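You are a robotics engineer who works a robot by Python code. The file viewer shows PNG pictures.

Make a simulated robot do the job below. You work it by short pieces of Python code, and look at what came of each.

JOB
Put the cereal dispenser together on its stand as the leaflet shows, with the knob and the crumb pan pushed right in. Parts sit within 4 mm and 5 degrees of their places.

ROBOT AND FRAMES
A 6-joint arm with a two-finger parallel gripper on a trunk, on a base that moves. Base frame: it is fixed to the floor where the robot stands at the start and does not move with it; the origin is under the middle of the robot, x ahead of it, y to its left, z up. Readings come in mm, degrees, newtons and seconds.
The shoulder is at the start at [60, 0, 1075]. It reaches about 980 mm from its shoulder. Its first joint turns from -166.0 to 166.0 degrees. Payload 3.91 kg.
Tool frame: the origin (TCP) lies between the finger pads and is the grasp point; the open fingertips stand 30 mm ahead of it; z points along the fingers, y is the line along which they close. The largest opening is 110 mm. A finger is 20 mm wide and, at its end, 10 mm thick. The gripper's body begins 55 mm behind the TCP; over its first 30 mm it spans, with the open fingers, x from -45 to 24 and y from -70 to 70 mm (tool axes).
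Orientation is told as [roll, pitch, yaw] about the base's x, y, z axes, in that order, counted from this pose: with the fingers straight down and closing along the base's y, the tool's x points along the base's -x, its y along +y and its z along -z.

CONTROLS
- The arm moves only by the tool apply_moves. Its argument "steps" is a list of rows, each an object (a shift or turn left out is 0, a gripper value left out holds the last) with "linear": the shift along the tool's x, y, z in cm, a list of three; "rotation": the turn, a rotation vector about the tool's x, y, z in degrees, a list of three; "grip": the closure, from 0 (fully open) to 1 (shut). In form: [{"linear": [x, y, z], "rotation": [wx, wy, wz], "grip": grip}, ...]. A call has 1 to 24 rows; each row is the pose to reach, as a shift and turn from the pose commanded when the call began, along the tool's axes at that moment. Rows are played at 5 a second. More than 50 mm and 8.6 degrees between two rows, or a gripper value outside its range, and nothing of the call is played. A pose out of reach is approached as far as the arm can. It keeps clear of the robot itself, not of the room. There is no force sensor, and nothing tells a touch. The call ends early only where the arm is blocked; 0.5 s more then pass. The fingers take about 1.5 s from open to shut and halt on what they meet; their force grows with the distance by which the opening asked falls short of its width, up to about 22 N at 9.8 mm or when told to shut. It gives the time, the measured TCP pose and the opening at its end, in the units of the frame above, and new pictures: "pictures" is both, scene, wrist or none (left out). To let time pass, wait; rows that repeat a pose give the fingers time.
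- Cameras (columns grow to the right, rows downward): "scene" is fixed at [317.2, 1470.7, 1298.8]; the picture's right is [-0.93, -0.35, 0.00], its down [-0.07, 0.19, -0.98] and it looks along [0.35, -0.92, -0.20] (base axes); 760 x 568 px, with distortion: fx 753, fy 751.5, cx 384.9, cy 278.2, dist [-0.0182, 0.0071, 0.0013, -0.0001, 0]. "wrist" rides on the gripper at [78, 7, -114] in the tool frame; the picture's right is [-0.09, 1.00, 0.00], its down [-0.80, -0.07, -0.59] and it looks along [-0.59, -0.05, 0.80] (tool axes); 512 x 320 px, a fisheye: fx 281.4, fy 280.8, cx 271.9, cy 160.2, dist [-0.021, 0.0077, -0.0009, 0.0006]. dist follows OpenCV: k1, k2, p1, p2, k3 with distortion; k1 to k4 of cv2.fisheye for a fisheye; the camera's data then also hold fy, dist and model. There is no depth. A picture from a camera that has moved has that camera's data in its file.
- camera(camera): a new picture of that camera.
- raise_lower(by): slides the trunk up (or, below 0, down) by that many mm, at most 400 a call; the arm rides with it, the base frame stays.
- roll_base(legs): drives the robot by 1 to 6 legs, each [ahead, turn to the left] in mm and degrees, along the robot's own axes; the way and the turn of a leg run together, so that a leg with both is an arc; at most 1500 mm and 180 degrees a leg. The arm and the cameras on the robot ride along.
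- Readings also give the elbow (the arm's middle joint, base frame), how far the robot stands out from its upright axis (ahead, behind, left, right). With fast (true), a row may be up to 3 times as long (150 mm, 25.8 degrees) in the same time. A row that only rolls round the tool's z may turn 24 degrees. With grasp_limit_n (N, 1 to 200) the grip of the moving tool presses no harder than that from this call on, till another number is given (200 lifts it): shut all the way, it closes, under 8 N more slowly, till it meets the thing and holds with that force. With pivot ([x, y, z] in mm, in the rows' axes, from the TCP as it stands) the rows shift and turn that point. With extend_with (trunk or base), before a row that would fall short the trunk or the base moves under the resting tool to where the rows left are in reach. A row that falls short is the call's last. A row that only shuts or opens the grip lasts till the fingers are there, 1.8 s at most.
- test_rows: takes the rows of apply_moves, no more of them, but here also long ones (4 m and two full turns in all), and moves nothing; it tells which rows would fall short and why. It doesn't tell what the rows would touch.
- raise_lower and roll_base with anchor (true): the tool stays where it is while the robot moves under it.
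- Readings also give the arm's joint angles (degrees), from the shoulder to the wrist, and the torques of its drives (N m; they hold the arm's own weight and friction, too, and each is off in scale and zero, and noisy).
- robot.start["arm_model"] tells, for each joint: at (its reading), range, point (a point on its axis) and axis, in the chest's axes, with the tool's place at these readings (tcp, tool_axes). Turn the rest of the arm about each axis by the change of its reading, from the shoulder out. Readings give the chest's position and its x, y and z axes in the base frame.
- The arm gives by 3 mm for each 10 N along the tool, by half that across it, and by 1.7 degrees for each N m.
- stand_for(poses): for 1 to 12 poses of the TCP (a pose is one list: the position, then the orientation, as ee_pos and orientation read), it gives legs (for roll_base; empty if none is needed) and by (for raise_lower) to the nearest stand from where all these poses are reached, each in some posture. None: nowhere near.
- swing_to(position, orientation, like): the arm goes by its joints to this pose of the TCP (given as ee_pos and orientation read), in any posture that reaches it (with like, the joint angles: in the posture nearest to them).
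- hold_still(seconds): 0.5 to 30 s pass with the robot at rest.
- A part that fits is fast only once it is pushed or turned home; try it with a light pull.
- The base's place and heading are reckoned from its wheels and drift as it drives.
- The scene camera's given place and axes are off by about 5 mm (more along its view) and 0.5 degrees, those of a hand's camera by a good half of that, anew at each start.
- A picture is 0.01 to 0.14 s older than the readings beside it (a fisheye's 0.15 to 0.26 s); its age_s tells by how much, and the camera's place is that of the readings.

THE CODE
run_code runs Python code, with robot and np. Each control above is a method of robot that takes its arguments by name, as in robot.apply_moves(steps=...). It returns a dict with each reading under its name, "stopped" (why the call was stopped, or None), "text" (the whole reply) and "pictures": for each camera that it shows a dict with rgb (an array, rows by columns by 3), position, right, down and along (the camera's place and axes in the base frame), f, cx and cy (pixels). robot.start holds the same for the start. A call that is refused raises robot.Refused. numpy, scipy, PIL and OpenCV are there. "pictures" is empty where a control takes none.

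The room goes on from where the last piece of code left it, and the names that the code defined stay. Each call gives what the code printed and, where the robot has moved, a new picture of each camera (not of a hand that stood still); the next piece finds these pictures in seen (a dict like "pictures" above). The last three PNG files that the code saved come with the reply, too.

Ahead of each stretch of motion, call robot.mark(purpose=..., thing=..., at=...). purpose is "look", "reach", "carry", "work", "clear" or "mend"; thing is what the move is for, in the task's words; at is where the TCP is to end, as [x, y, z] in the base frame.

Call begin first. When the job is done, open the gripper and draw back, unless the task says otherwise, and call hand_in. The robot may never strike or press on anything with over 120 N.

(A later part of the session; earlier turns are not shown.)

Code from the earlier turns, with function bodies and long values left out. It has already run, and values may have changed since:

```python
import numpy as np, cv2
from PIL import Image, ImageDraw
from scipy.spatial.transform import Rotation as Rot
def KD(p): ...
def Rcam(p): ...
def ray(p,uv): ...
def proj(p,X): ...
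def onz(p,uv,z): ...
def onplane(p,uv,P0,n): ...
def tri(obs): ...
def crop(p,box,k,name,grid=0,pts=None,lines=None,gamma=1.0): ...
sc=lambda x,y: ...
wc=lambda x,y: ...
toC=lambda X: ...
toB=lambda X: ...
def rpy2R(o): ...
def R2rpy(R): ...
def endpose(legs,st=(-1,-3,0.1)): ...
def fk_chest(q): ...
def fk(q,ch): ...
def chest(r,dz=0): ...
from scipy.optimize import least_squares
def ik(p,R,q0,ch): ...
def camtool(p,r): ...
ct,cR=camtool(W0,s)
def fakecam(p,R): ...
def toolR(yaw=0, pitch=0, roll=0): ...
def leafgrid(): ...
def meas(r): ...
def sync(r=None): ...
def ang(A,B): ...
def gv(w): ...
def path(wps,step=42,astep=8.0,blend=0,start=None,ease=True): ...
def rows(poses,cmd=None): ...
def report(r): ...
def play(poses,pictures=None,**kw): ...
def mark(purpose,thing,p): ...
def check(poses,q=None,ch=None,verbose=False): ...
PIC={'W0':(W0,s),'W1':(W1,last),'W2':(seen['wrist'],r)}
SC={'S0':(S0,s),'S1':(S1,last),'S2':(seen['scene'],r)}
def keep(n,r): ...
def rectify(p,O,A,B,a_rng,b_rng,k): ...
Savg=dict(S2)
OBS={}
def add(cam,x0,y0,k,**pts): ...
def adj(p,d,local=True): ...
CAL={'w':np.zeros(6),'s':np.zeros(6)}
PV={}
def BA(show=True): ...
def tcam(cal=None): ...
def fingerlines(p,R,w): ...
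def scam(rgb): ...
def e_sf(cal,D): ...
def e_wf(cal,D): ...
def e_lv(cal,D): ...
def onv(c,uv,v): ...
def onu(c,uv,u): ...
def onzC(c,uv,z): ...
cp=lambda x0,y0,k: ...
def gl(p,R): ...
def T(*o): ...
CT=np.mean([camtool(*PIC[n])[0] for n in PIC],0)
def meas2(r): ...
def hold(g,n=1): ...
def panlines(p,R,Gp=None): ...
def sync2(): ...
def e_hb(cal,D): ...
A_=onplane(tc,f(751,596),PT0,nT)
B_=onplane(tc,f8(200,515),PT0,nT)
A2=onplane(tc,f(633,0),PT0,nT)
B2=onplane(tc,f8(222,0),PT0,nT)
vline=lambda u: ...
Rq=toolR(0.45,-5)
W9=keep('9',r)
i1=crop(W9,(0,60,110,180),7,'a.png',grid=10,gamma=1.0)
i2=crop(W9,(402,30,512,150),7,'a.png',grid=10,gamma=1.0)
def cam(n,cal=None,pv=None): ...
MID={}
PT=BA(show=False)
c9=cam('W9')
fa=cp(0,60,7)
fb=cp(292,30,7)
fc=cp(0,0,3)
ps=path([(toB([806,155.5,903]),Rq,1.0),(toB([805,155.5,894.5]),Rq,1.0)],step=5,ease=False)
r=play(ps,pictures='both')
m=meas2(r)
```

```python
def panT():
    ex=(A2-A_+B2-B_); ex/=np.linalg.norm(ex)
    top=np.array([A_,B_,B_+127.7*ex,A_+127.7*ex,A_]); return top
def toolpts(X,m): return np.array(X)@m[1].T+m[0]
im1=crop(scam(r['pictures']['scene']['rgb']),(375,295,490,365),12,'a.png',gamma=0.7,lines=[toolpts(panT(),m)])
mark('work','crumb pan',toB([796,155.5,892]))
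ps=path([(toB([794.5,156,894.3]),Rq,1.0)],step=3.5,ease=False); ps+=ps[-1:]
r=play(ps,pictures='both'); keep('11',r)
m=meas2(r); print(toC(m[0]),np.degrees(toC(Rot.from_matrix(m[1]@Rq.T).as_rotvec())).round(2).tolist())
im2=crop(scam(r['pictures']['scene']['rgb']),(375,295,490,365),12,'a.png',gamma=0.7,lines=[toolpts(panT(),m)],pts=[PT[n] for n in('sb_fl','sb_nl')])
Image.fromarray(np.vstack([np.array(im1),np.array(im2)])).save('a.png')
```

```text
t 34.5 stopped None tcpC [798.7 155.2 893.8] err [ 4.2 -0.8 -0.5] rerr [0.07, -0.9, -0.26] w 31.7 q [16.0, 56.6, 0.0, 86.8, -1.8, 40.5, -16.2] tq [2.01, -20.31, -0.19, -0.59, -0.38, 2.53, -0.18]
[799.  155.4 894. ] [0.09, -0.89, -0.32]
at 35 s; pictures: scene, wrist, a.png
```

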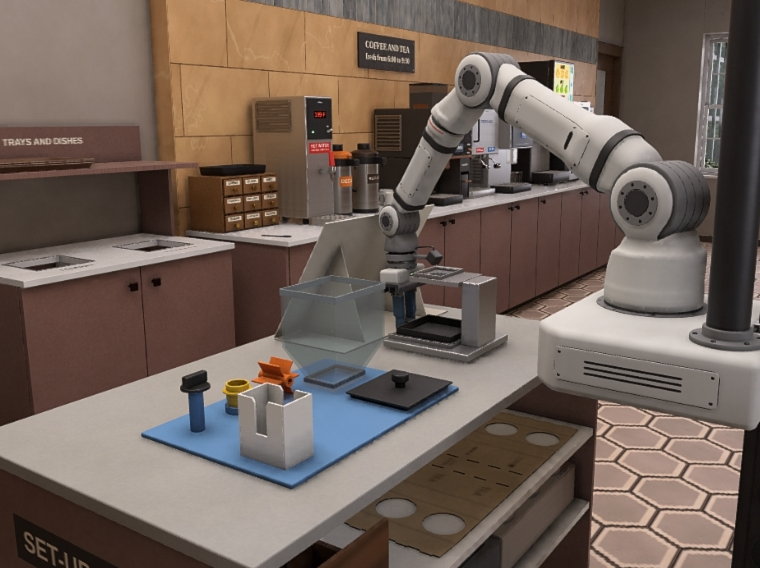

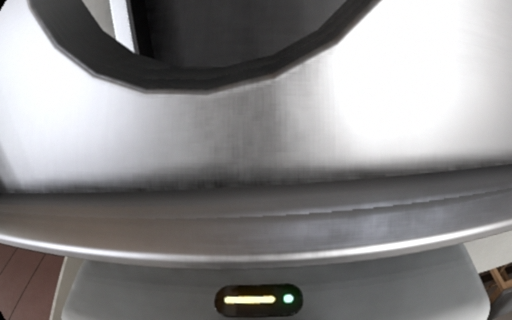

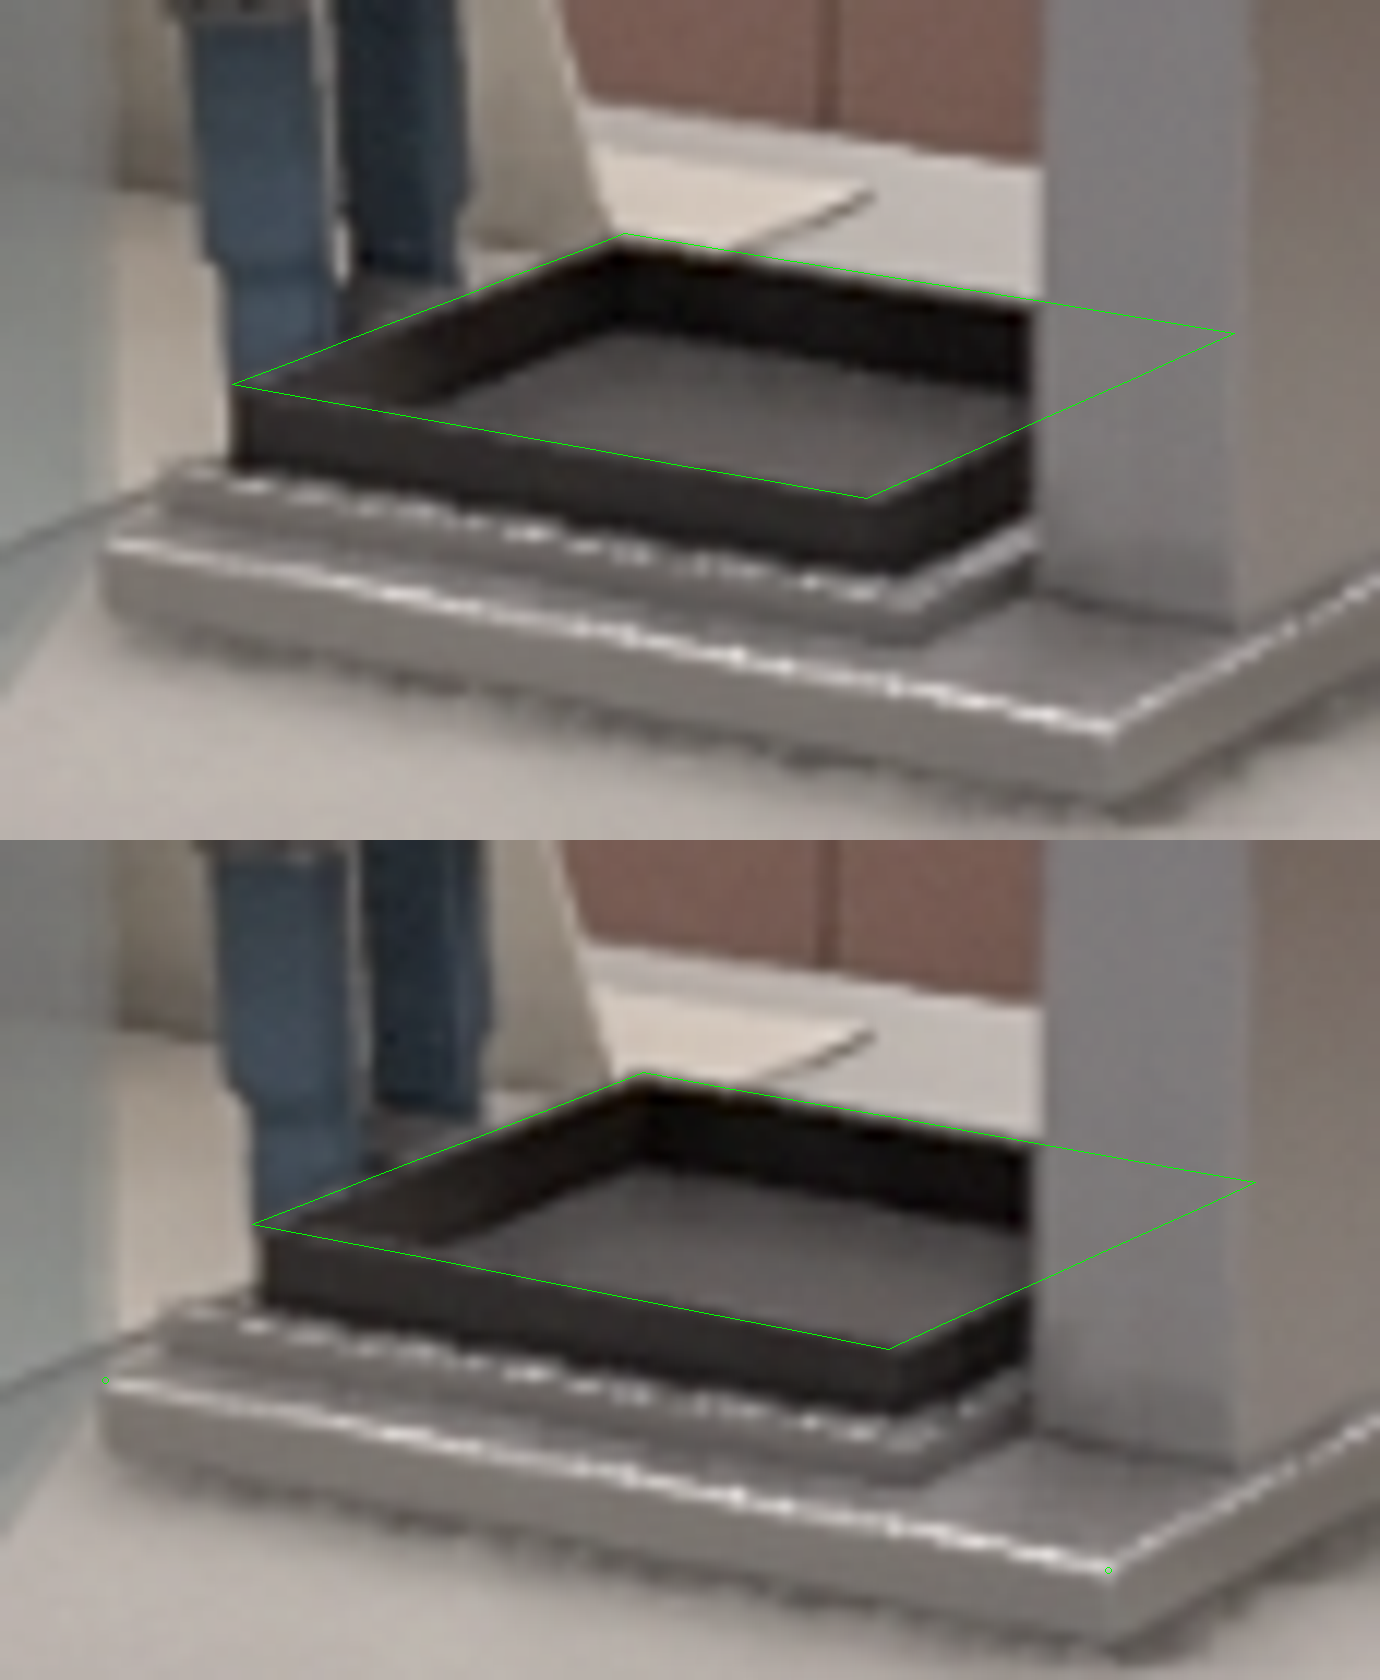

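```python
ps=path([(toB([790.5,156,894.3]),Rq,1.0)],step=2,ease=False); ps+=ps[-1:]
r=play(ps,pictures='both'); keep('12',r)
m=meas2(r); print(toC(m[0]),np.degrees(toC(Rot.from_matrix(m[1]@Rq.T).as_rotvec())).round(2).tolist())
im1=crop(scam(SC['S11'][0]['rgb']),(375,295,490,365),12,'a.png',gamma=0.7,grid=10)
im2=crop(scam(r['pictures']['scene']['rgb']),(375,295,490,365),12,'a.png',gamma=0.7,grid=10)
Image.fromarray(np.vstack([np.array(im1),np.array(im2)])).save('a.png')
```

```text
t 35.6 stopped None tcpC [796.9 155.  891.9] err [ 6.4 -1.  -2.4] rerr [0.06, -0.9, -0.36] w 31.7 q [16.0, 56.4, 0.0, 87.5, -1.8, 40.0, -16.2] tq [4.21, -18.63, -0.39, 3.13, -1.17, 3.59, -0.25]
[796.6 155.5 891.7] [0.06, -0.89, -0.35]
at 36 s; pictures: scene, wrist, a.png
```

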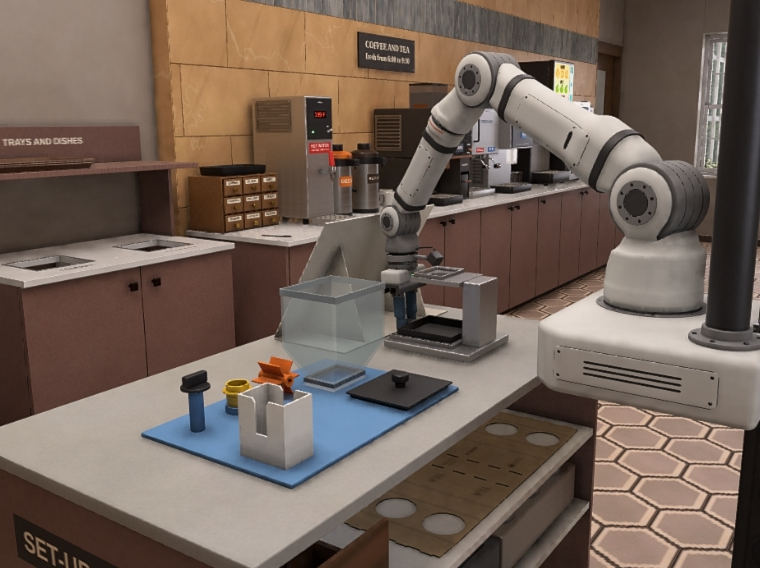

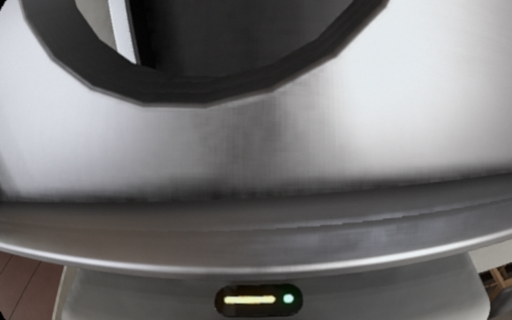

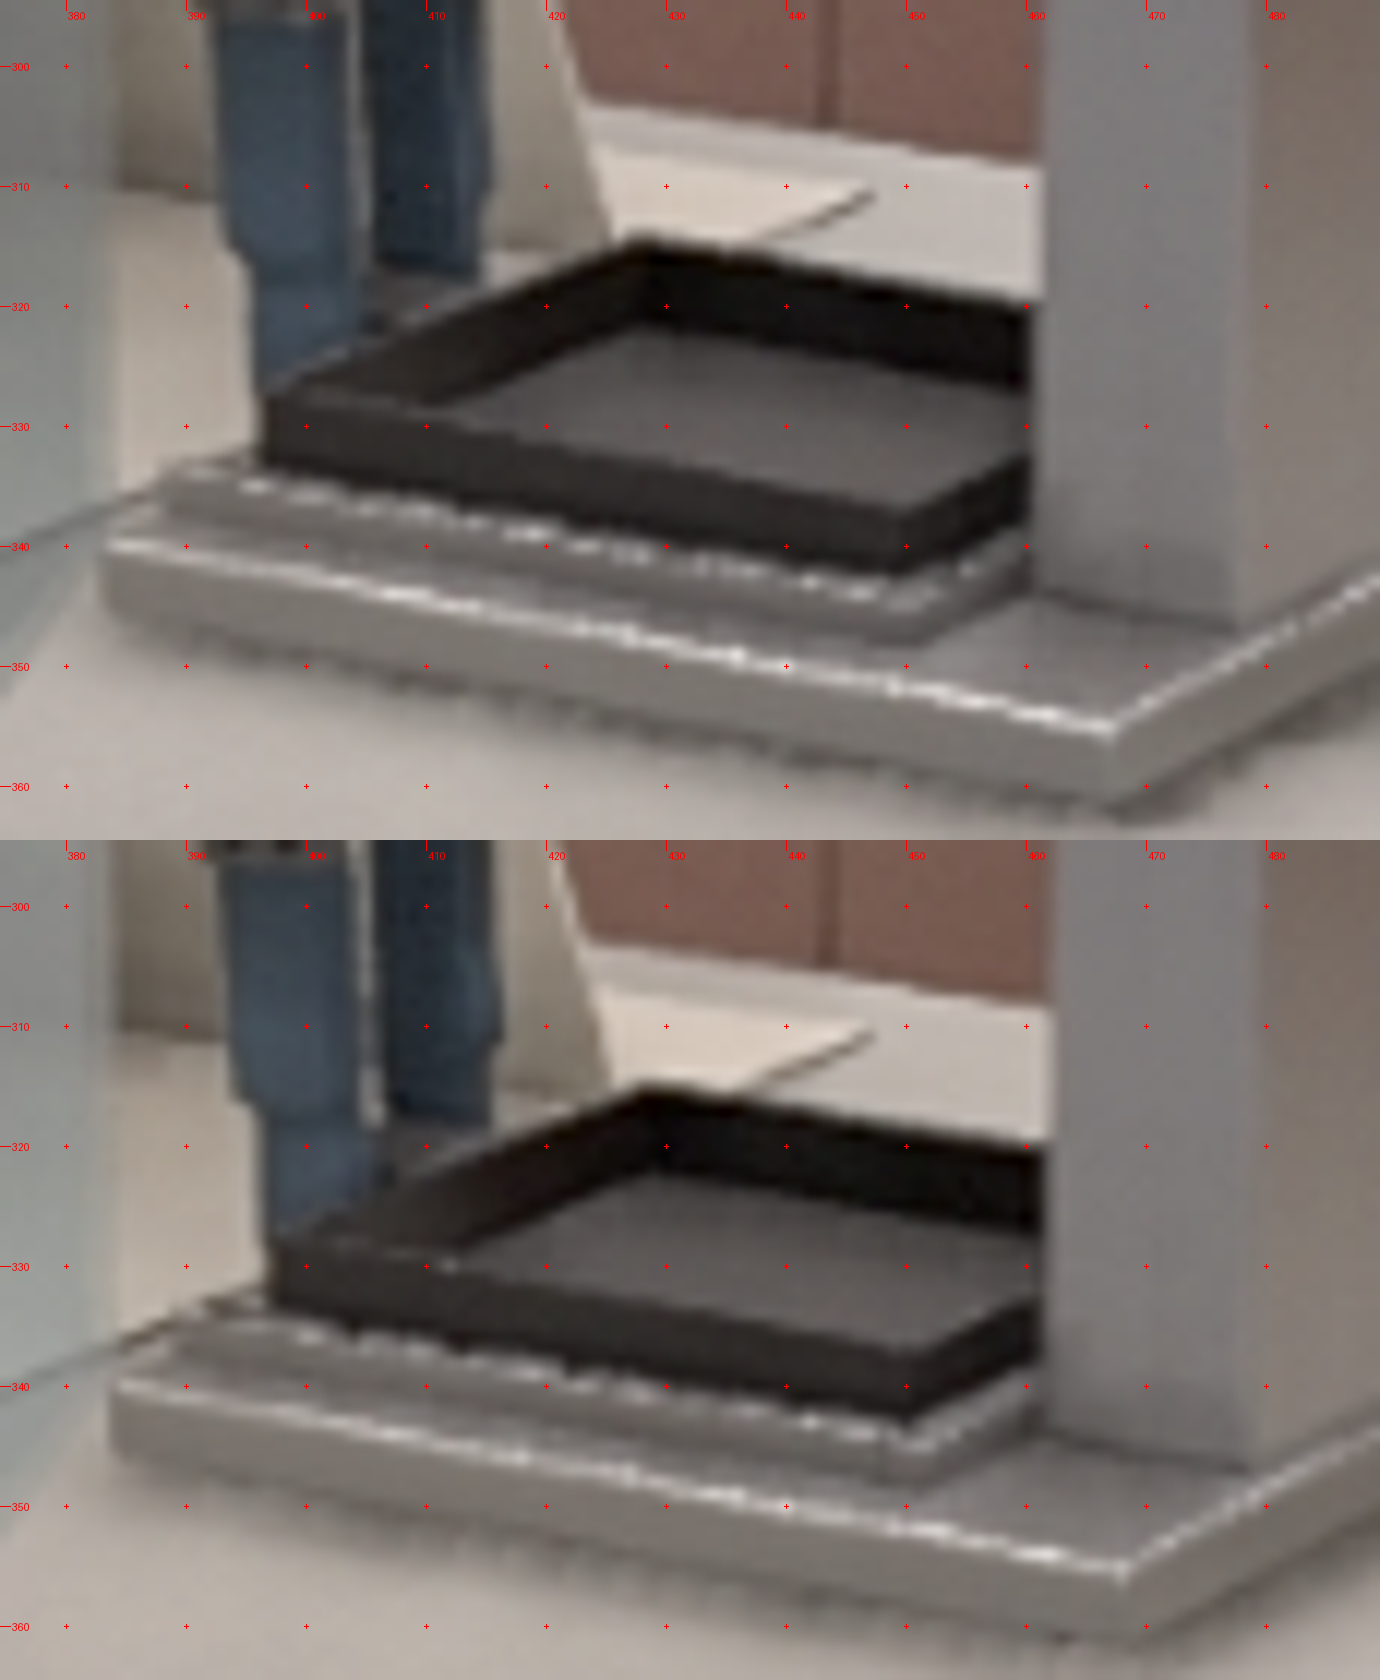

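```python
mark('clear','crumb pan',toB([803,160,945]))
a=toB([797.5,156,894.3])
ps=[(a,Rq,1.0),(a,Rq,gv(48))]
ps+=path([(toB([801,157,940]),Rq,gv(48))],start=(a,Rq),step=25,ease=False)
ps=[(p,R,g if i<2 else gv(48)) for i,(p,R,g) in enumerate(ps)]
r=play(ps)
Rs=toolR(0,0)
mark('reach','spout',toB([782,677,917]))
ps=path([(toB([790,300,1105]),toolR(0,-2),gv(48)),(toB([782,660,1105]),Rs,gv(56)),(toB([782,677,985]),Rs,gv(56))],step=42,blend=60)
print([toC(p).round().tolist() for p,_,_ in ps]); check(ps)
r=play(ps,pictures='both'); W13=keep('13',r)
crop(W13,(140,40,420,205),5,'a.png',grid=10,gamma=0.8)
crop(scam(r['pictures']['scene']['rgb']),(375,255,520,370),10,'b.png',gamma=0.7,grid=10)
```

```text
t 37.2 stopped None tcpC [800.1 157.2 938.1] err [-0.9  0.2 -1.9] rerr [0.26, -0.4, 0.23] w 47.4 q [15.7, 52.3, 0.0, 87.1, -1.8, 45.1, -16.5] tq [0.59, -22.98, -0.35, -6.41, 0.08, 0.19, -0.09]
[[800.0, 170.0, 956.0], [798.0, 197.0, 987.0], [796.0, 224.0, 1018.0], [794.0, 251.0, 1049.0], [792.0, 279.0, 1078.0], [790.0, 312.0, 1096.0], [789.0, 349.0, 1105.0], [788.0, 390.0, 1105.0], [787.0, 431.0, 1105.0], [786.0, 472.0, 1105.0], [785.0, 514.0, 1105.0], [784.0, 555.0, 1105.0], [783.0, 596.0, 1105.0], [783.0, 632.0, 1099.0], [782.0, 656.0, 1080.0], [782.0, 668.0, 1046.0], [782.0, 674.0, 1005.0], [782.0, 677.0, 985.0]]
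rows 18 worst ik 0.0 max jump 4.2 q end [-33.3  52.1   0.   78.3   0.   49.6  31.9]
t 41.4 stopped None tcpC [779.4 677.3 980.2] err [-2.6  0.3 -4.8] rerr [0.1, -0.1, -0.1] w 56.7 q [-33.5, 52.0, 0.0, 79.1, 0.0, 48.7, 32.1] tq [0.82, -24.59, 0.1, -6.75, 0.13, -0.04, -0.15]
at 41 s; pictures: scene, wrist, a.png, b.png
```

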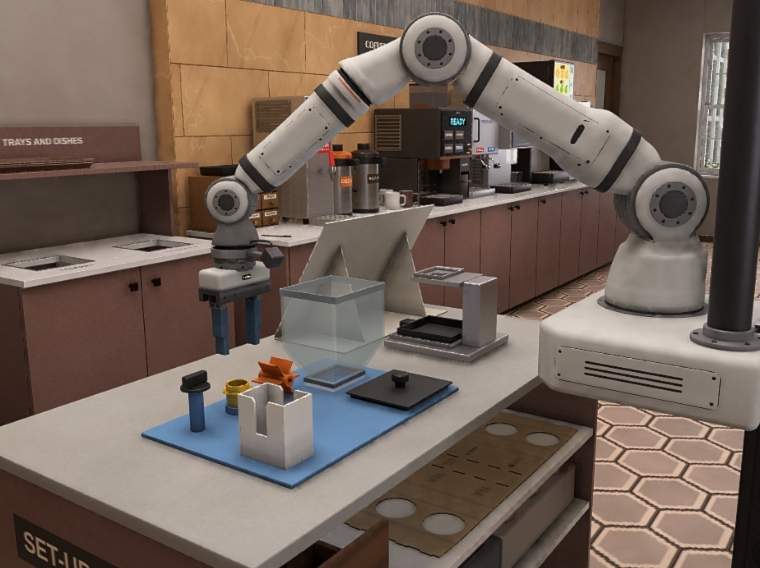

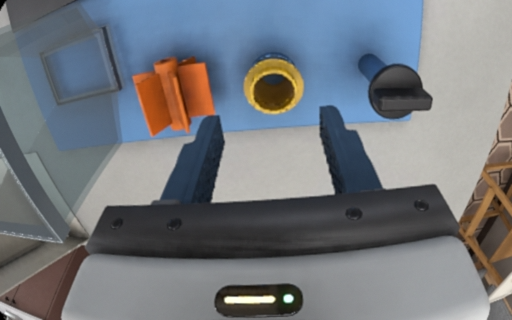

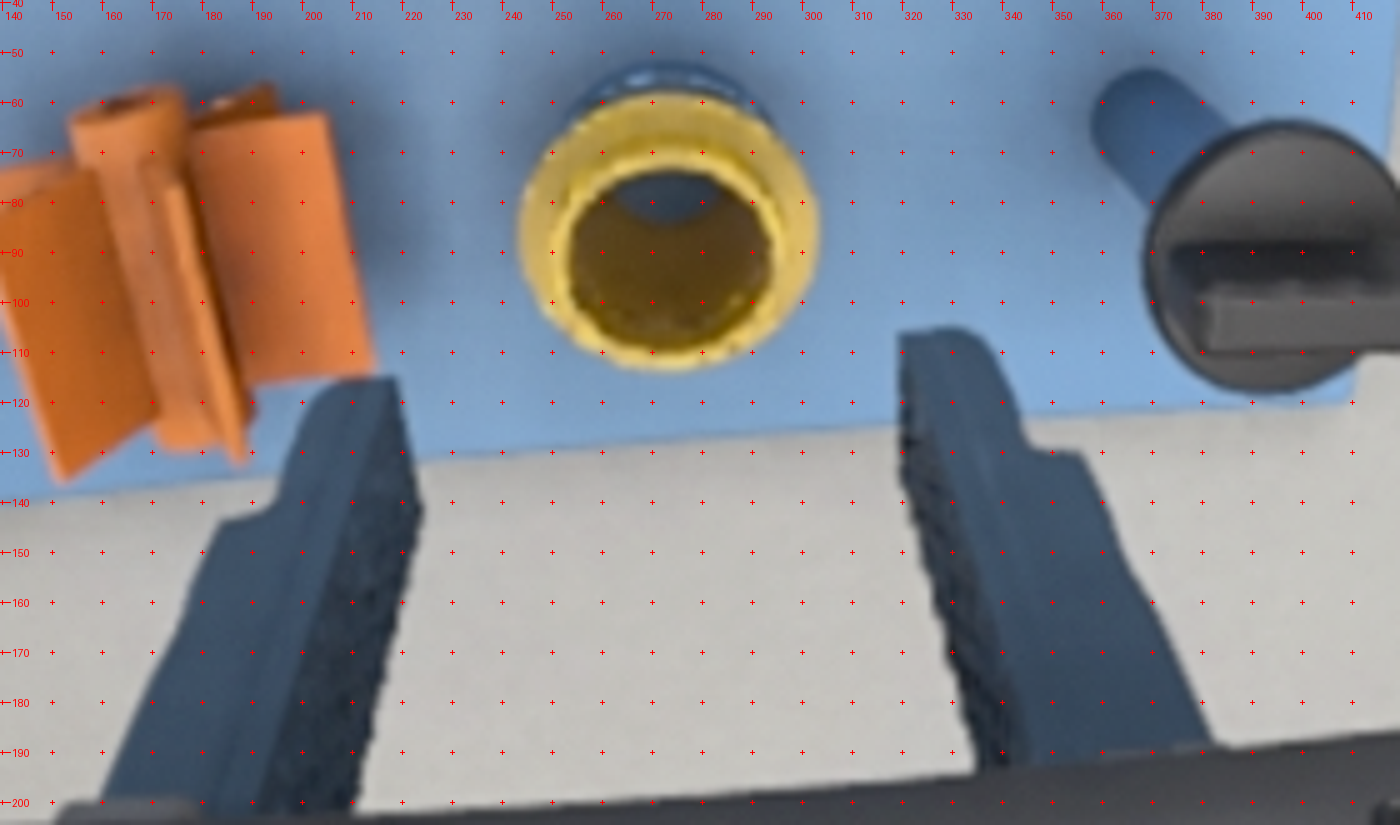

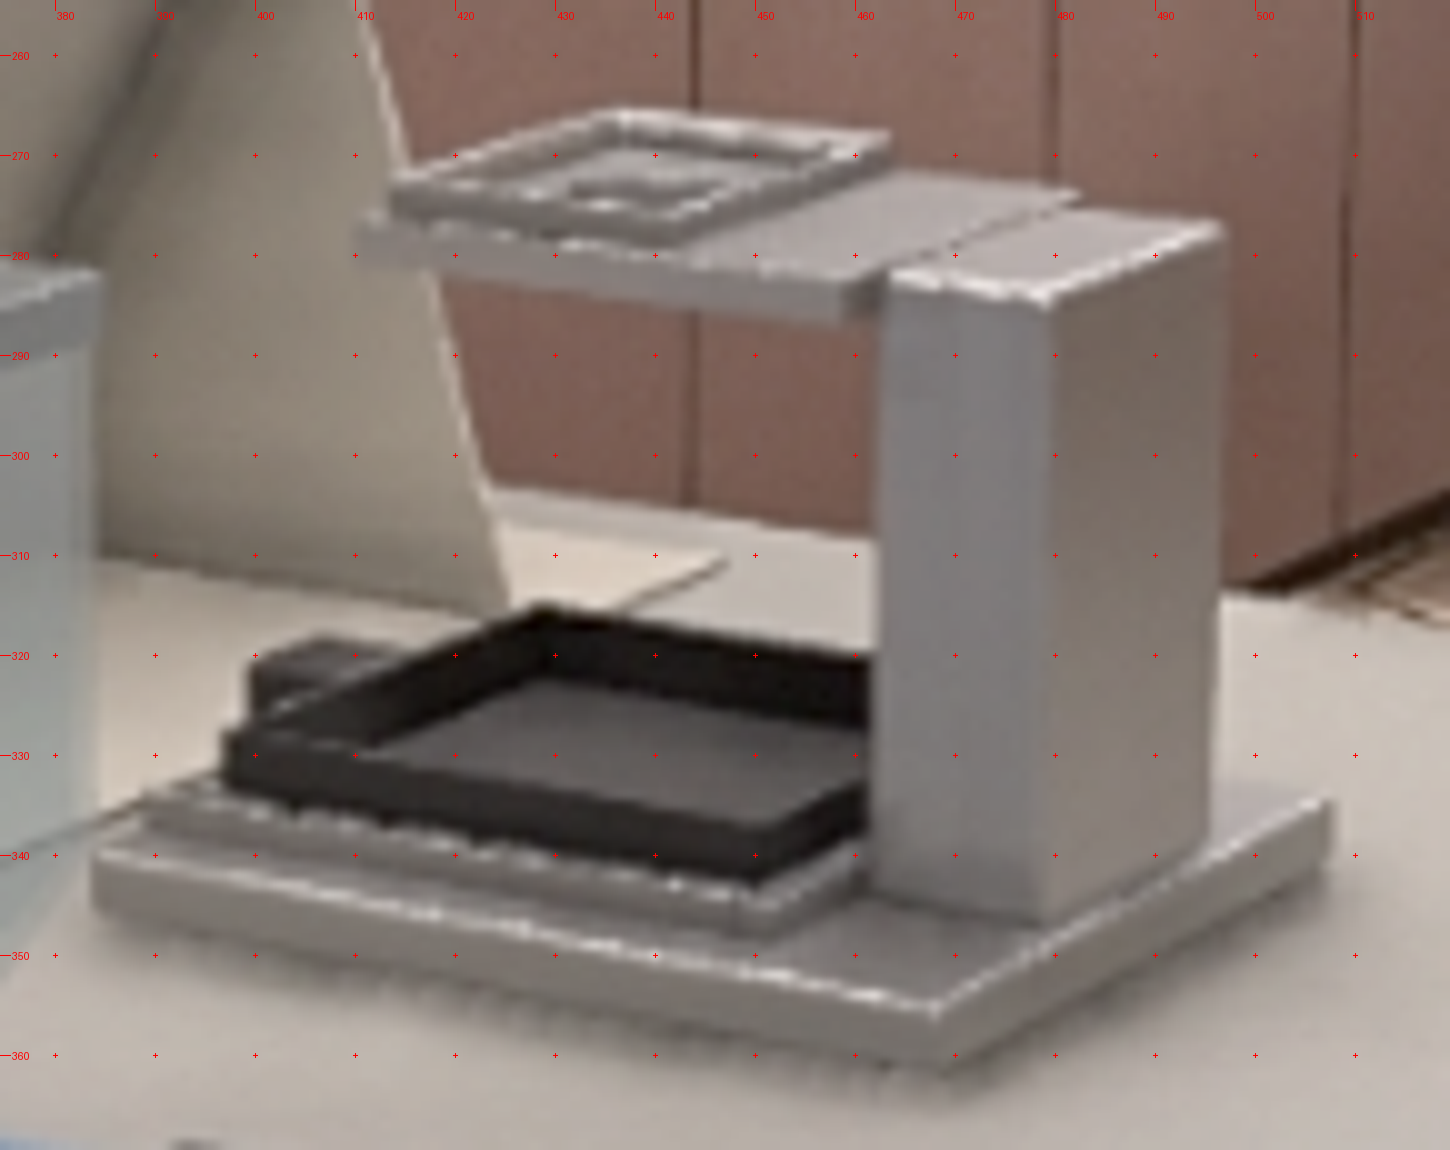

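```python
def circ(c,rad,n=48,ax=2):
    t=np.linspace(0,2*np.pi,n+1); P=np.zeros((n+1,3)); i,j=[k for k in range(3) if k!=ax]
    P[:,i]=rad*np.cos(t); P[:,j]=rad*np.sin(t); return toB(P+np.array(c,float))
def cdist(c_,uv,cen,rad,ax=2):
    P=proj(c_,circ(cen,rad,180,ax)); a=P[:-1]; b=P[1:]; d=b-a; t=np.clip(((uv-a)*d).sum(1)/(d*d).sum(1),0,1)
    e=uv-(a+t[:,None]*d); k=np.argmin((e*e).sum(1)); return (e[k,0]*d[k,1]-e[k,1]*d[k,0])/np.linalg.norm(d[k])
add('W13',140,40,5,wh_hl_n=(326,114),wh_hl_f=(376,372),hub_n=(126,108))
PT=BA(show=False)
c13=cam('W13'); cS=cam('S'); f=cp(140,40,5); g=cp(135,345,8)
obs=[(c13,f(*u),0) for u in[(553,262),(788,258),(668,373)]]+[(c13,f(*u),1) for u in[(569,262),(773,258),(671,168),(668,353)]]+[(c13,f(*u),2) for u in[(517,235),(821,228),(668,91),(560,135),(780,135)]]
obs+=[(cS,g(*u),0) for u in[(727,305),(912,297),(825,275),(815,329)]]+[(cS,g(*u),2) for u in[(698,365),(790,386)]]
def ff(x): return [cdist(c_,np.array(uv),[x[0],x[1],x[2] if k<2 else x[3]],x[4+k]) for c_,uv,k in obs]
so=least_squares(ff,[782,677,893,886,16.5,14,21.5]); print(so.x,np.round(so.fun,2).tolist()); SP=so.x
L=[circ(SP[:3],SP[4]),circ([SP[0],SP[1],SP[3]],SP[6])]
i1=crop(c13,(235,45,310,120),10,'a.png',lines=L); i2=crop(cS,(210,370,260,420),15,'a.png',lines=L)
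Image.fromarray(np.hstack([np.array(i1),np.array(i2)])).save('a.png')
i1=crop(c13,(125,45,225,145),8,'b.png',grid=10); i2=crop(c13,(345,40,445,140),8,'b.png',grid=10,gamma=0.6)
Image.fromarray(np.hstack([np.array(i1),np.array(i2)])).save('b.png')
print(toC(meas2(r)[0]))
```

```text
w [0.76, -1.71, -0.89, -0.07, -0.17, 0.23] sd [0.45, 0.37, 0.58, 0.07, 0.06, 0.07]
s [-14.94, -9.13, -1.53, 0.02, -0.27, -0.46] sd [1.68, 2.03, 1.63, 0.06, 0.07, 0.07]
W1 [0.15, -0.01, -0.25, 0.03, -0.01, 0.15]
W13 [-0.26, -0.38, -0.18, 0.02, -0.02, 0.0]
W2 [0.12, 0.29, 0.03, -0.05, 0.05, -0.03]
W3 [-0.1, 1.59, -0.74, -0.01, 0.01, -0.39]
W4 [-0.05, 0.05, -0.06, -0.01, -0.02, -0.01]
W5 [-0.03, -0.03, -0.24, 0.01, 0.0, -0.0]
W6 [0.35, 1.01, -0.27, -0.02, -0.0, -0.02]
W7 [-0.14, -0.32, 0.76, 0.01, 0.0, 0.02]
W8 [-0.41, 0.36, 0.07, -0.0, -0.02, -0.01]
W9 [0.13, -0.5, 0.19, -0.02, 0.0, 0.0]
[782.2 679.3 895.1 885.   18.2  15.5  24.4] [0.35, 0.29, -0.92, 0.11, -0.15, -0.09, 0.14, 0.19, 0.47, -0.47, -0.12, -0.11, 0.08, -0.06, 0.7, 0.14, -0.12, 0.55]
[779.2 677.6 980.9]
at 41 s; pictures: a.png, b.png
```

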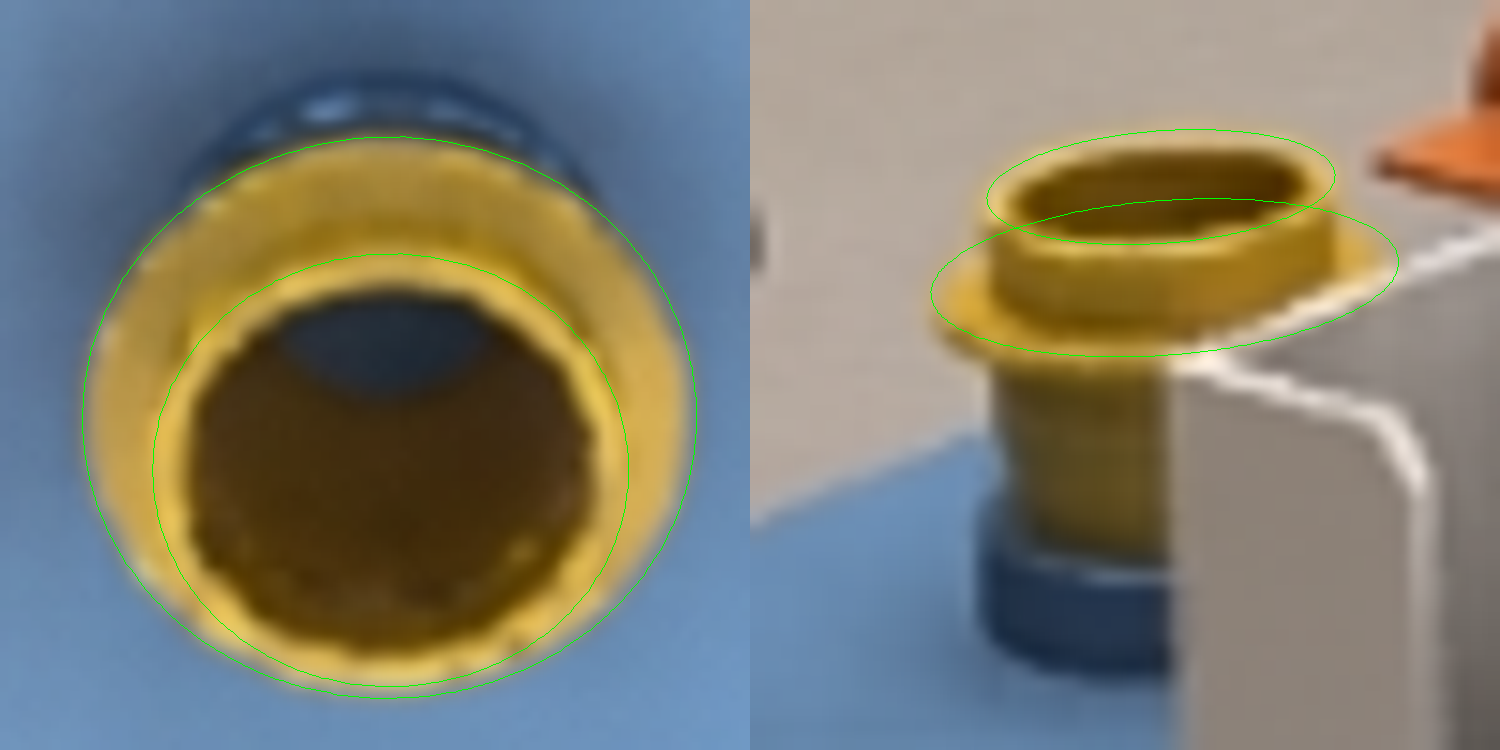

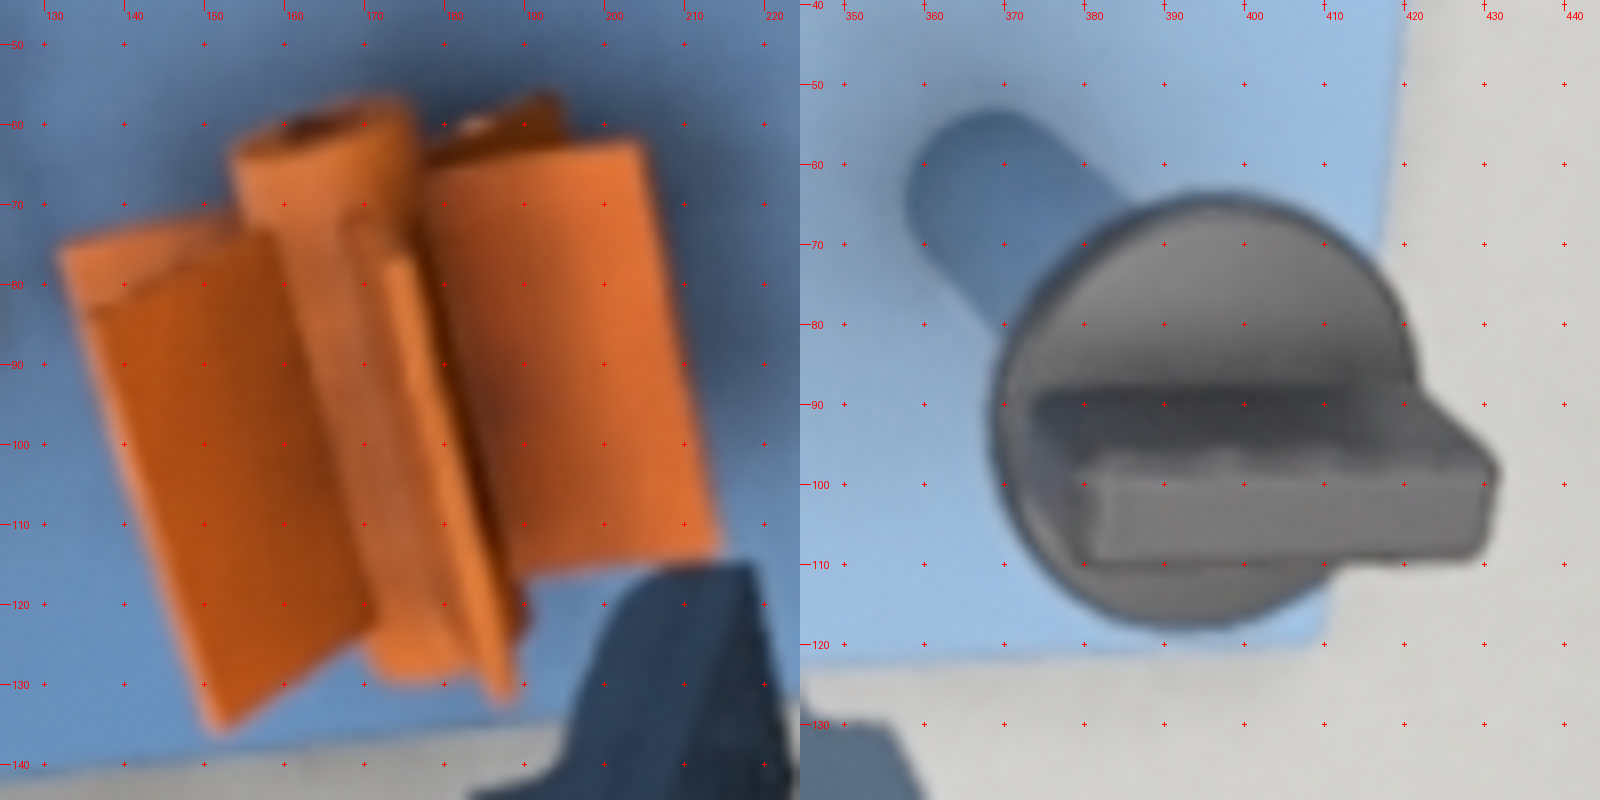

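```python
sync2()
g=toB([782.2,679.3,917])
ps=path([(g,Rs,gv(47))],step=25); ps+=[(g,Rs,1.0)]
r=play(ps,pictures='both'); W14=keep('14',r); G_sp=meas2(r); print(toC(G_sp[0]))
i1=crop(cam('W14'),(190,40,350,190),5,'a.png',lines=L); i2=crop(scam(r['pictures']['scene']['rgb']),(210,360,270,420),12,'a.png',lines=L)
im=Image.new('RGB',(1520,750)); im.paste(i1,(0,0)); im.paste(i2,(800,0)); im.save('a.png')
```

```text
sync [779.2 677.6 980.9] d [-2.8  0.6 -4.1] rerr [0.15, -0.13, -0.1]
t 43.7 stopped None tcpC [783.7 679.  917.6] err [ 1.5 -0.3  0.6] rerr [0.2, -0.1, 0.0] w 36.0 q [-33.4, 58.5, 0.0, 77.2, 0.1, 44.0, 31.9] tq [0.72, -24.27, -0.37, -5.34, -0.01, 0.42, -0.09]
[783.4 678.3 917.4]
at 44 s; pictures: scene, wrist, a.png
```

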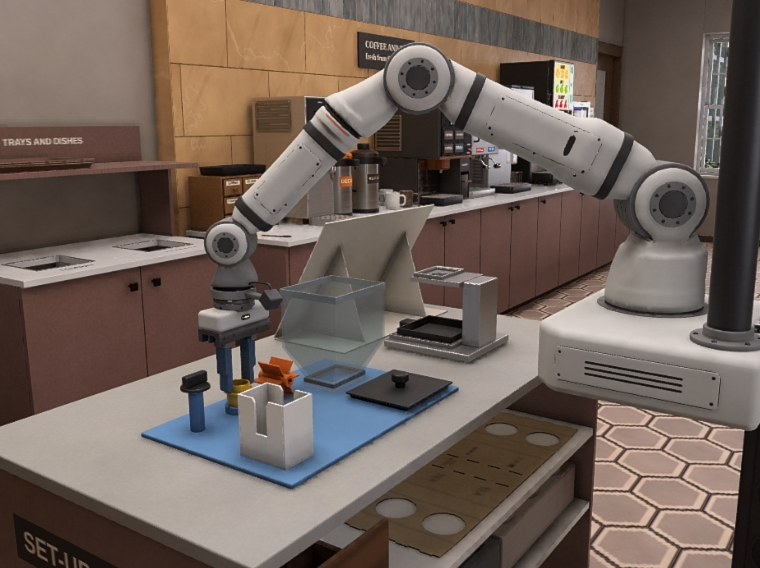

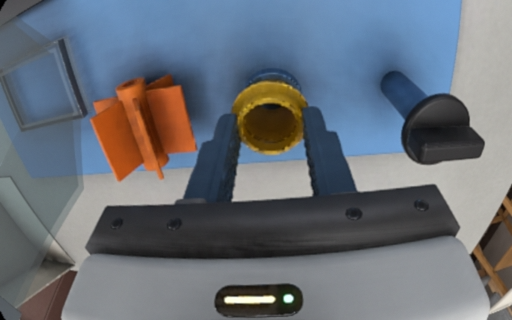

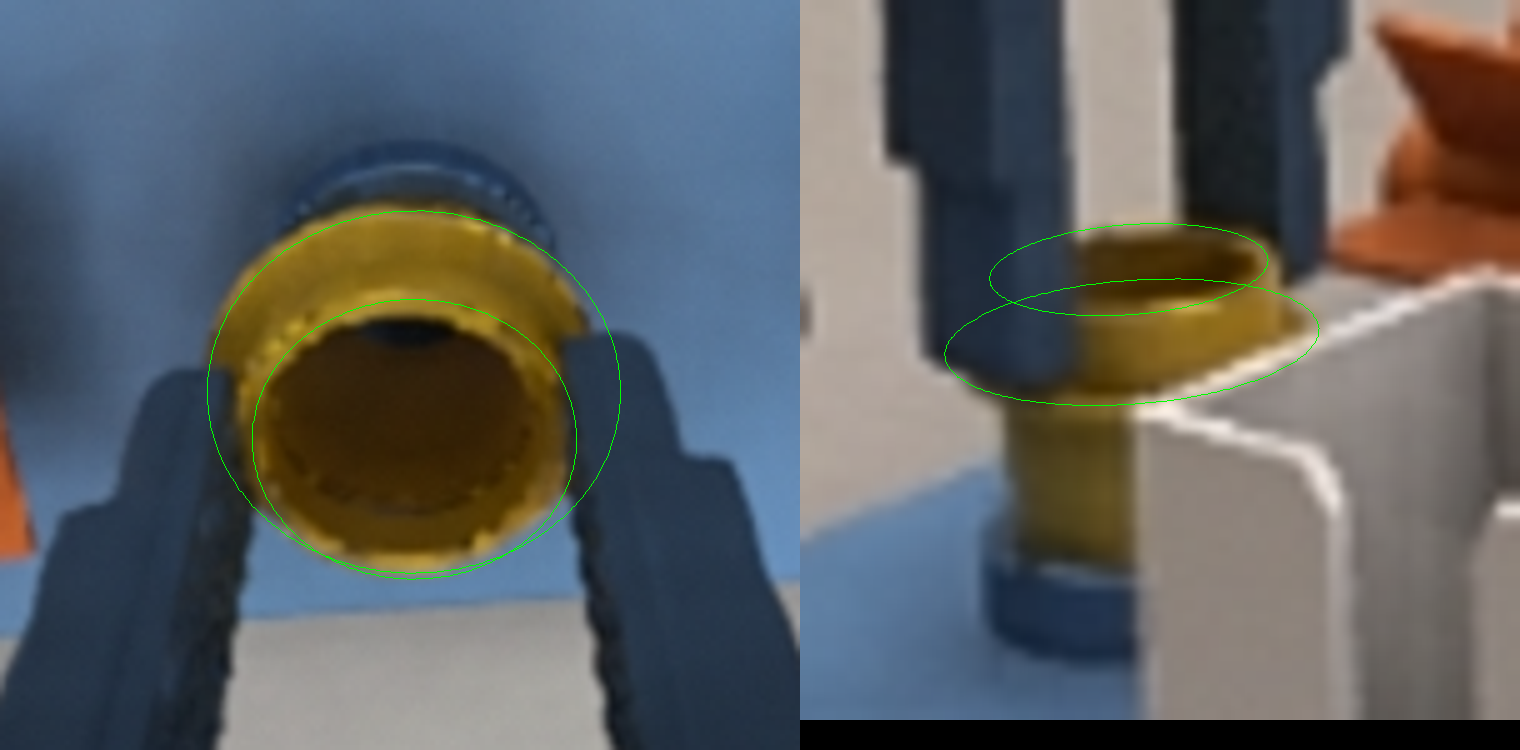

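```python
mark('carry','spout',toB([715,156.3,1025]))
ps=path([(toB([782.2,679.3,945]),Rs,1.0,20),(toB([775,670,1120]),Rs,1.0),(toB([716,190,1120]),Rs,1.0),(toB([715,156.5,1092]),Rs,1.0,25)],step=42,blend=[0,60,25])
print([toC(p).round().tolist() for p,_,_ in ps]); check(ps)
r=play(ps,pictures='both'); W15=keep('15',r)
crop(W15,(150,0,400,205),6,'a.png',grid=10,gamma=1.0)
```

```text
[[782.0, 679.0, 927.0], [782.0, 679.0, 949.0], [780.0, 677.0, 990.0], [779.0, 675.0, 1032.0], [777.0, 672.0, 1073.0], [774.0, 659.0, 1102.0], [770.0, 632.0, 1118.0], [765.0, 592.0, 1120.0], [760.0, 551.0, 1120.0], [755.0, 510.0, 1120.0], [750.0, 468.0, 1120.0], [745.0, 427.0, 1120.0], [740.0, 386.0, 1120.0], [735.0, 344.0, 1120.0], [730.0, 303.0, 1120.0], [725.0, 262.0, 1120.0], [720.0, 221.0, 1120.0], [716.0, 186.0, 1114.0], [715.0, 166.0, 1100.0], [715.0, 157.0, 1092.0]]
rows 20 worst ik 0.0 max jump 5.2 q end [ 19.1  27.4   0.  105.8   0.   46.8 -20.5]
t 48.3 stopped None tcpC [ 713.8  158.6 1091.3] err [-1.2  2.1 -0.7] rerr [-0.1, 0.0, -0.0] w 36.0 q [19.1, 27.2, 0.0, 106.1, 0.1, 46.6, -20.6] tq [0.09, -17.74, -0.31, -6.54, 0.03, -0.05, -0.09]
at 48 s; pictures: scene, wrist, a.png
```

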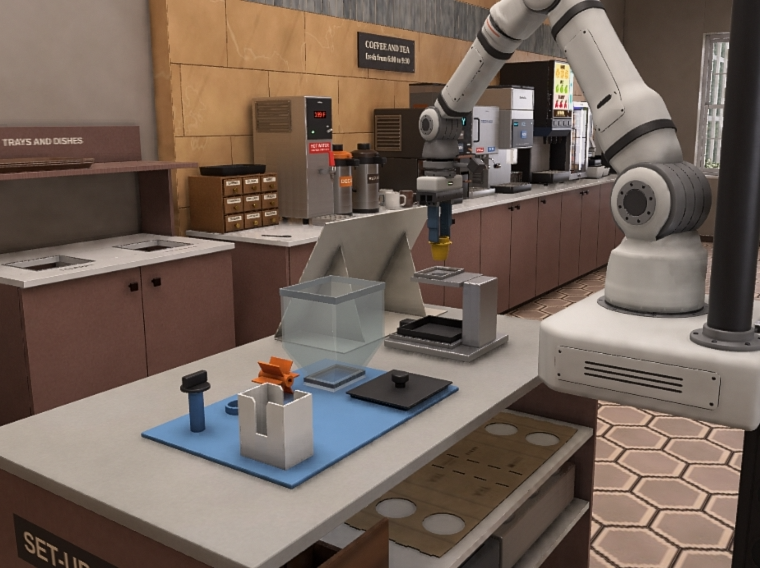

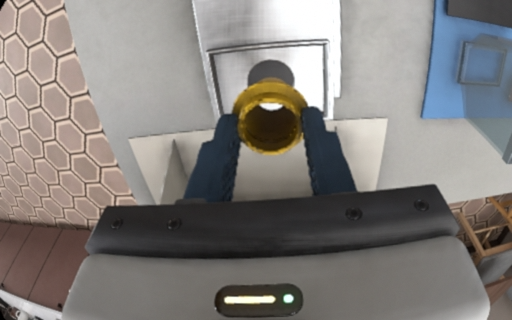

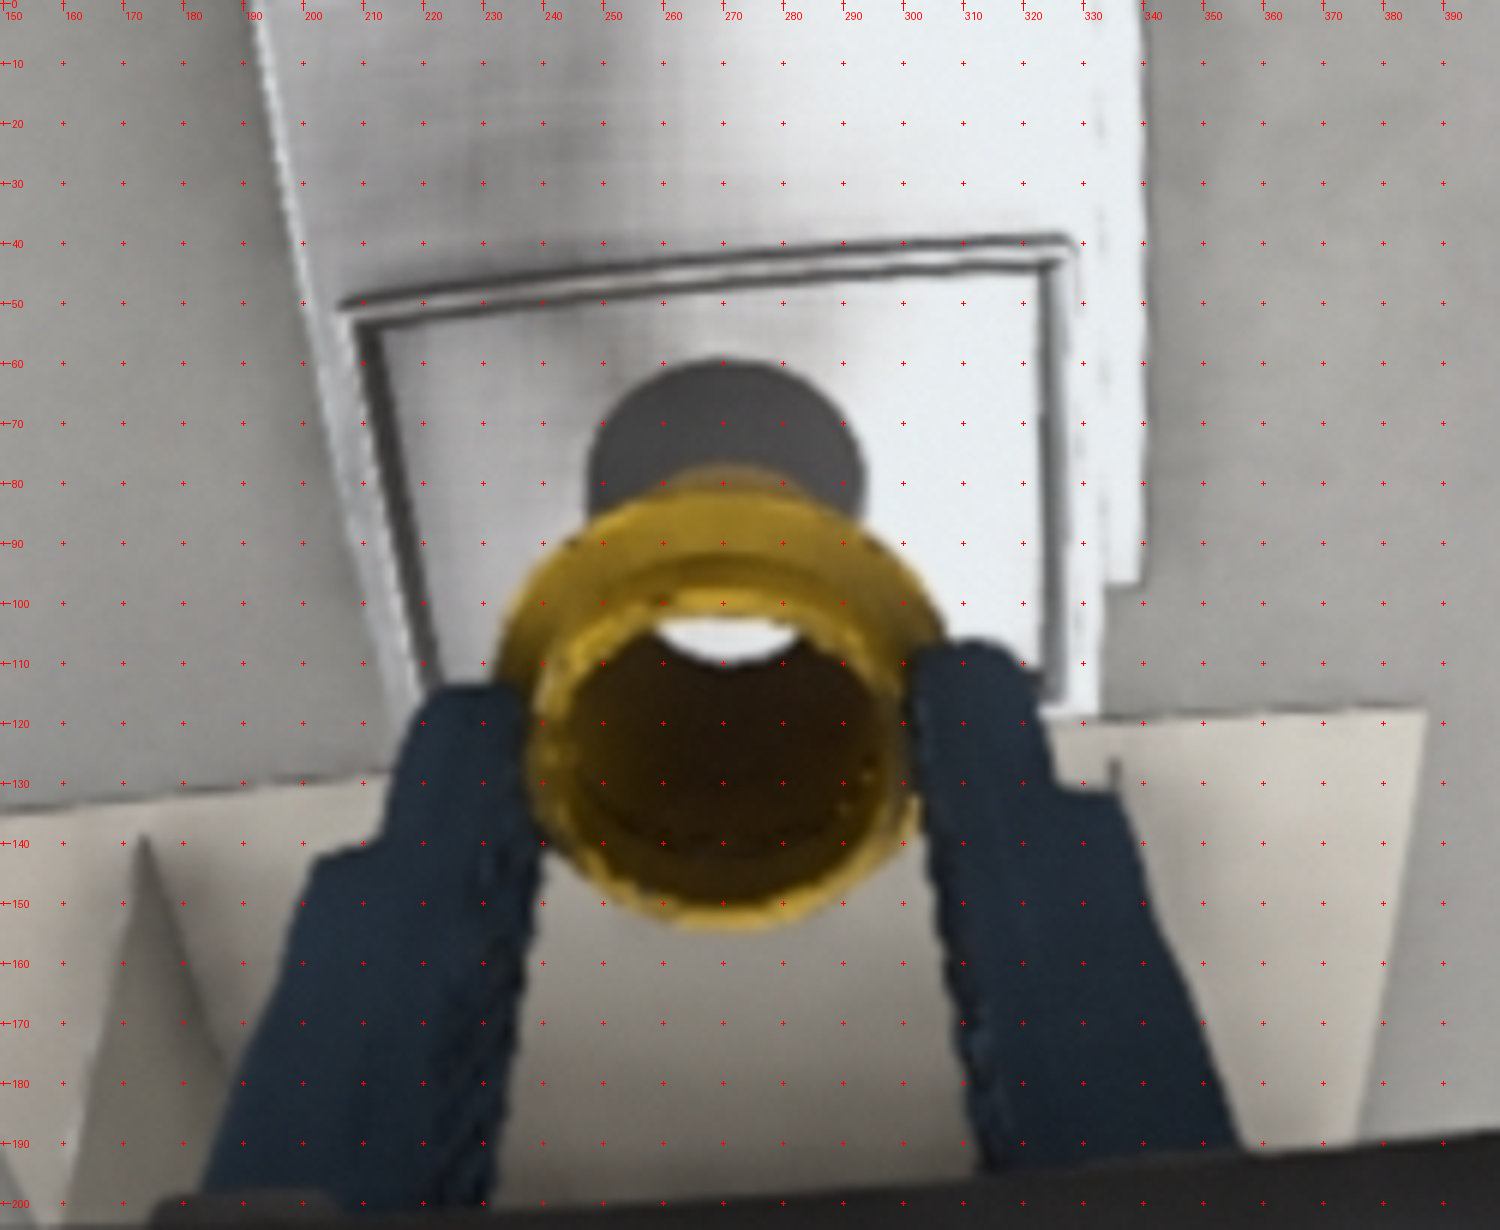

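```python
add('W15',150,0,6,lf_l=(1427,709),fin2=(143,835),fin1=(1115,758))
PT=BA(show=False)
c15=cam('W15'); f=cp(150,0,6)
def fitc(c_,uvs,z,x0):
    so=least_squares(lambda x:[cdist(c_,np.array(uv),[x[0],x[1],z],x[2]) for uv in uvs],x0); return so.x,np.round(so.fun,2).tolist()
print('hole',fitc(c15,[f(*u) for u in[(587,490),(603,418),(660,370),(728,356),(800,376),(850,425),(867,485),(862,520)]],990,[714,156,19]))
m=meas2(r); print('tcp',toC(m[0]),toC(Rcam(c15)@PV['W15'][:3]))
print('flange',fitc(c15,[f(*u) for u in[(493,670),(520,592),(590,522),(728,487),(860,528),(925,590),(947,630)]],toC(m[0])[2]-32,[714,156,24]))
print('seat top ring',[onzC(c15,f(*u),997.3) for u in[(348,318),(1068,252),(1070,712),(415,680)]],'arm corner',onzC(c15,f(1101,718),990))
print('seat floor',[onzC(c15,f(*u),990) for u in[(382,335),(1038,274),(1040,660),(443,680)]])
```

```text
w [0.75, -1.69, -0.92, -0.06, -0.17, 0.21] sd [0.45, 0.37, 0.58, 0.07, 0.06, 0.07]
s [-15.14, -9.42, -1.63, 0.01, -0.28, -0.44] sd [1.67, 2.0, 1.63, 0.06, 0.07, 0.07]
W1 [0.15, 0.04, -0.24, 0.02, -0.01, 0.15]
W13 [-0.26, -0.4, -0.19, 0.03, -0.02, 0.0]
W15 [-0.02, -0.18, -0.04, 0.02, -0.0, -0.0]
W2 [0.12, 0.32, 0.04, -0.06, 0.05, -0.03]
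W3 [-0.05, 1.61, -0.78, -0.02, 0.02, -0.39]
W4 [-0.05, 0.05, -0.06, -0.01, -0.02, -0.01]
W5 [-0.04, -0.04, -0.24, 0.01, 0.0, -0.0]
W6 [0.34, 1.0, -0.28, -0.02, -0.0, -0.02]
W7 [-0.14, -0.32, 0.77, 0.01, 0.0, 0.02]
W8 [-0.4, 0.43, 0.07, -0.0, -0.02, -0.01]
W9 [0.15, -0.38, 0.22, -0.02, 0.0, 0.0]
hole (array([713.1, 156.9,  18.9]), [0.3, -0.34, -0.08, 0.08, 0.14, 0.07, -0.07, -0.09])
tcp [ 714.   157.1 1091.1] [-0.2 -0.  -0.1]
flange (array([709.9, 157.2,  22.7]), [0.16, -0.03, -0.26, 0.03, 0.28, 0.06, -0.23])
seat top ring [array([681.3, 112.1, 997.3]), array([681.4, 202.4, 997.3]), array([747.4, 202.1, 997.3]), array([733.9, 111.6, 997.3])] arm corner [752.7 208.1 990. ]
seat floor [array([686. , 114.3, 990. ]), array([685.9, 199.7, 990. ]), array([742.6, 199. , 990. ]), array([737.9, 113.8, 990. ])]
at 48 s; pictures: none, as the robot has not moved
```

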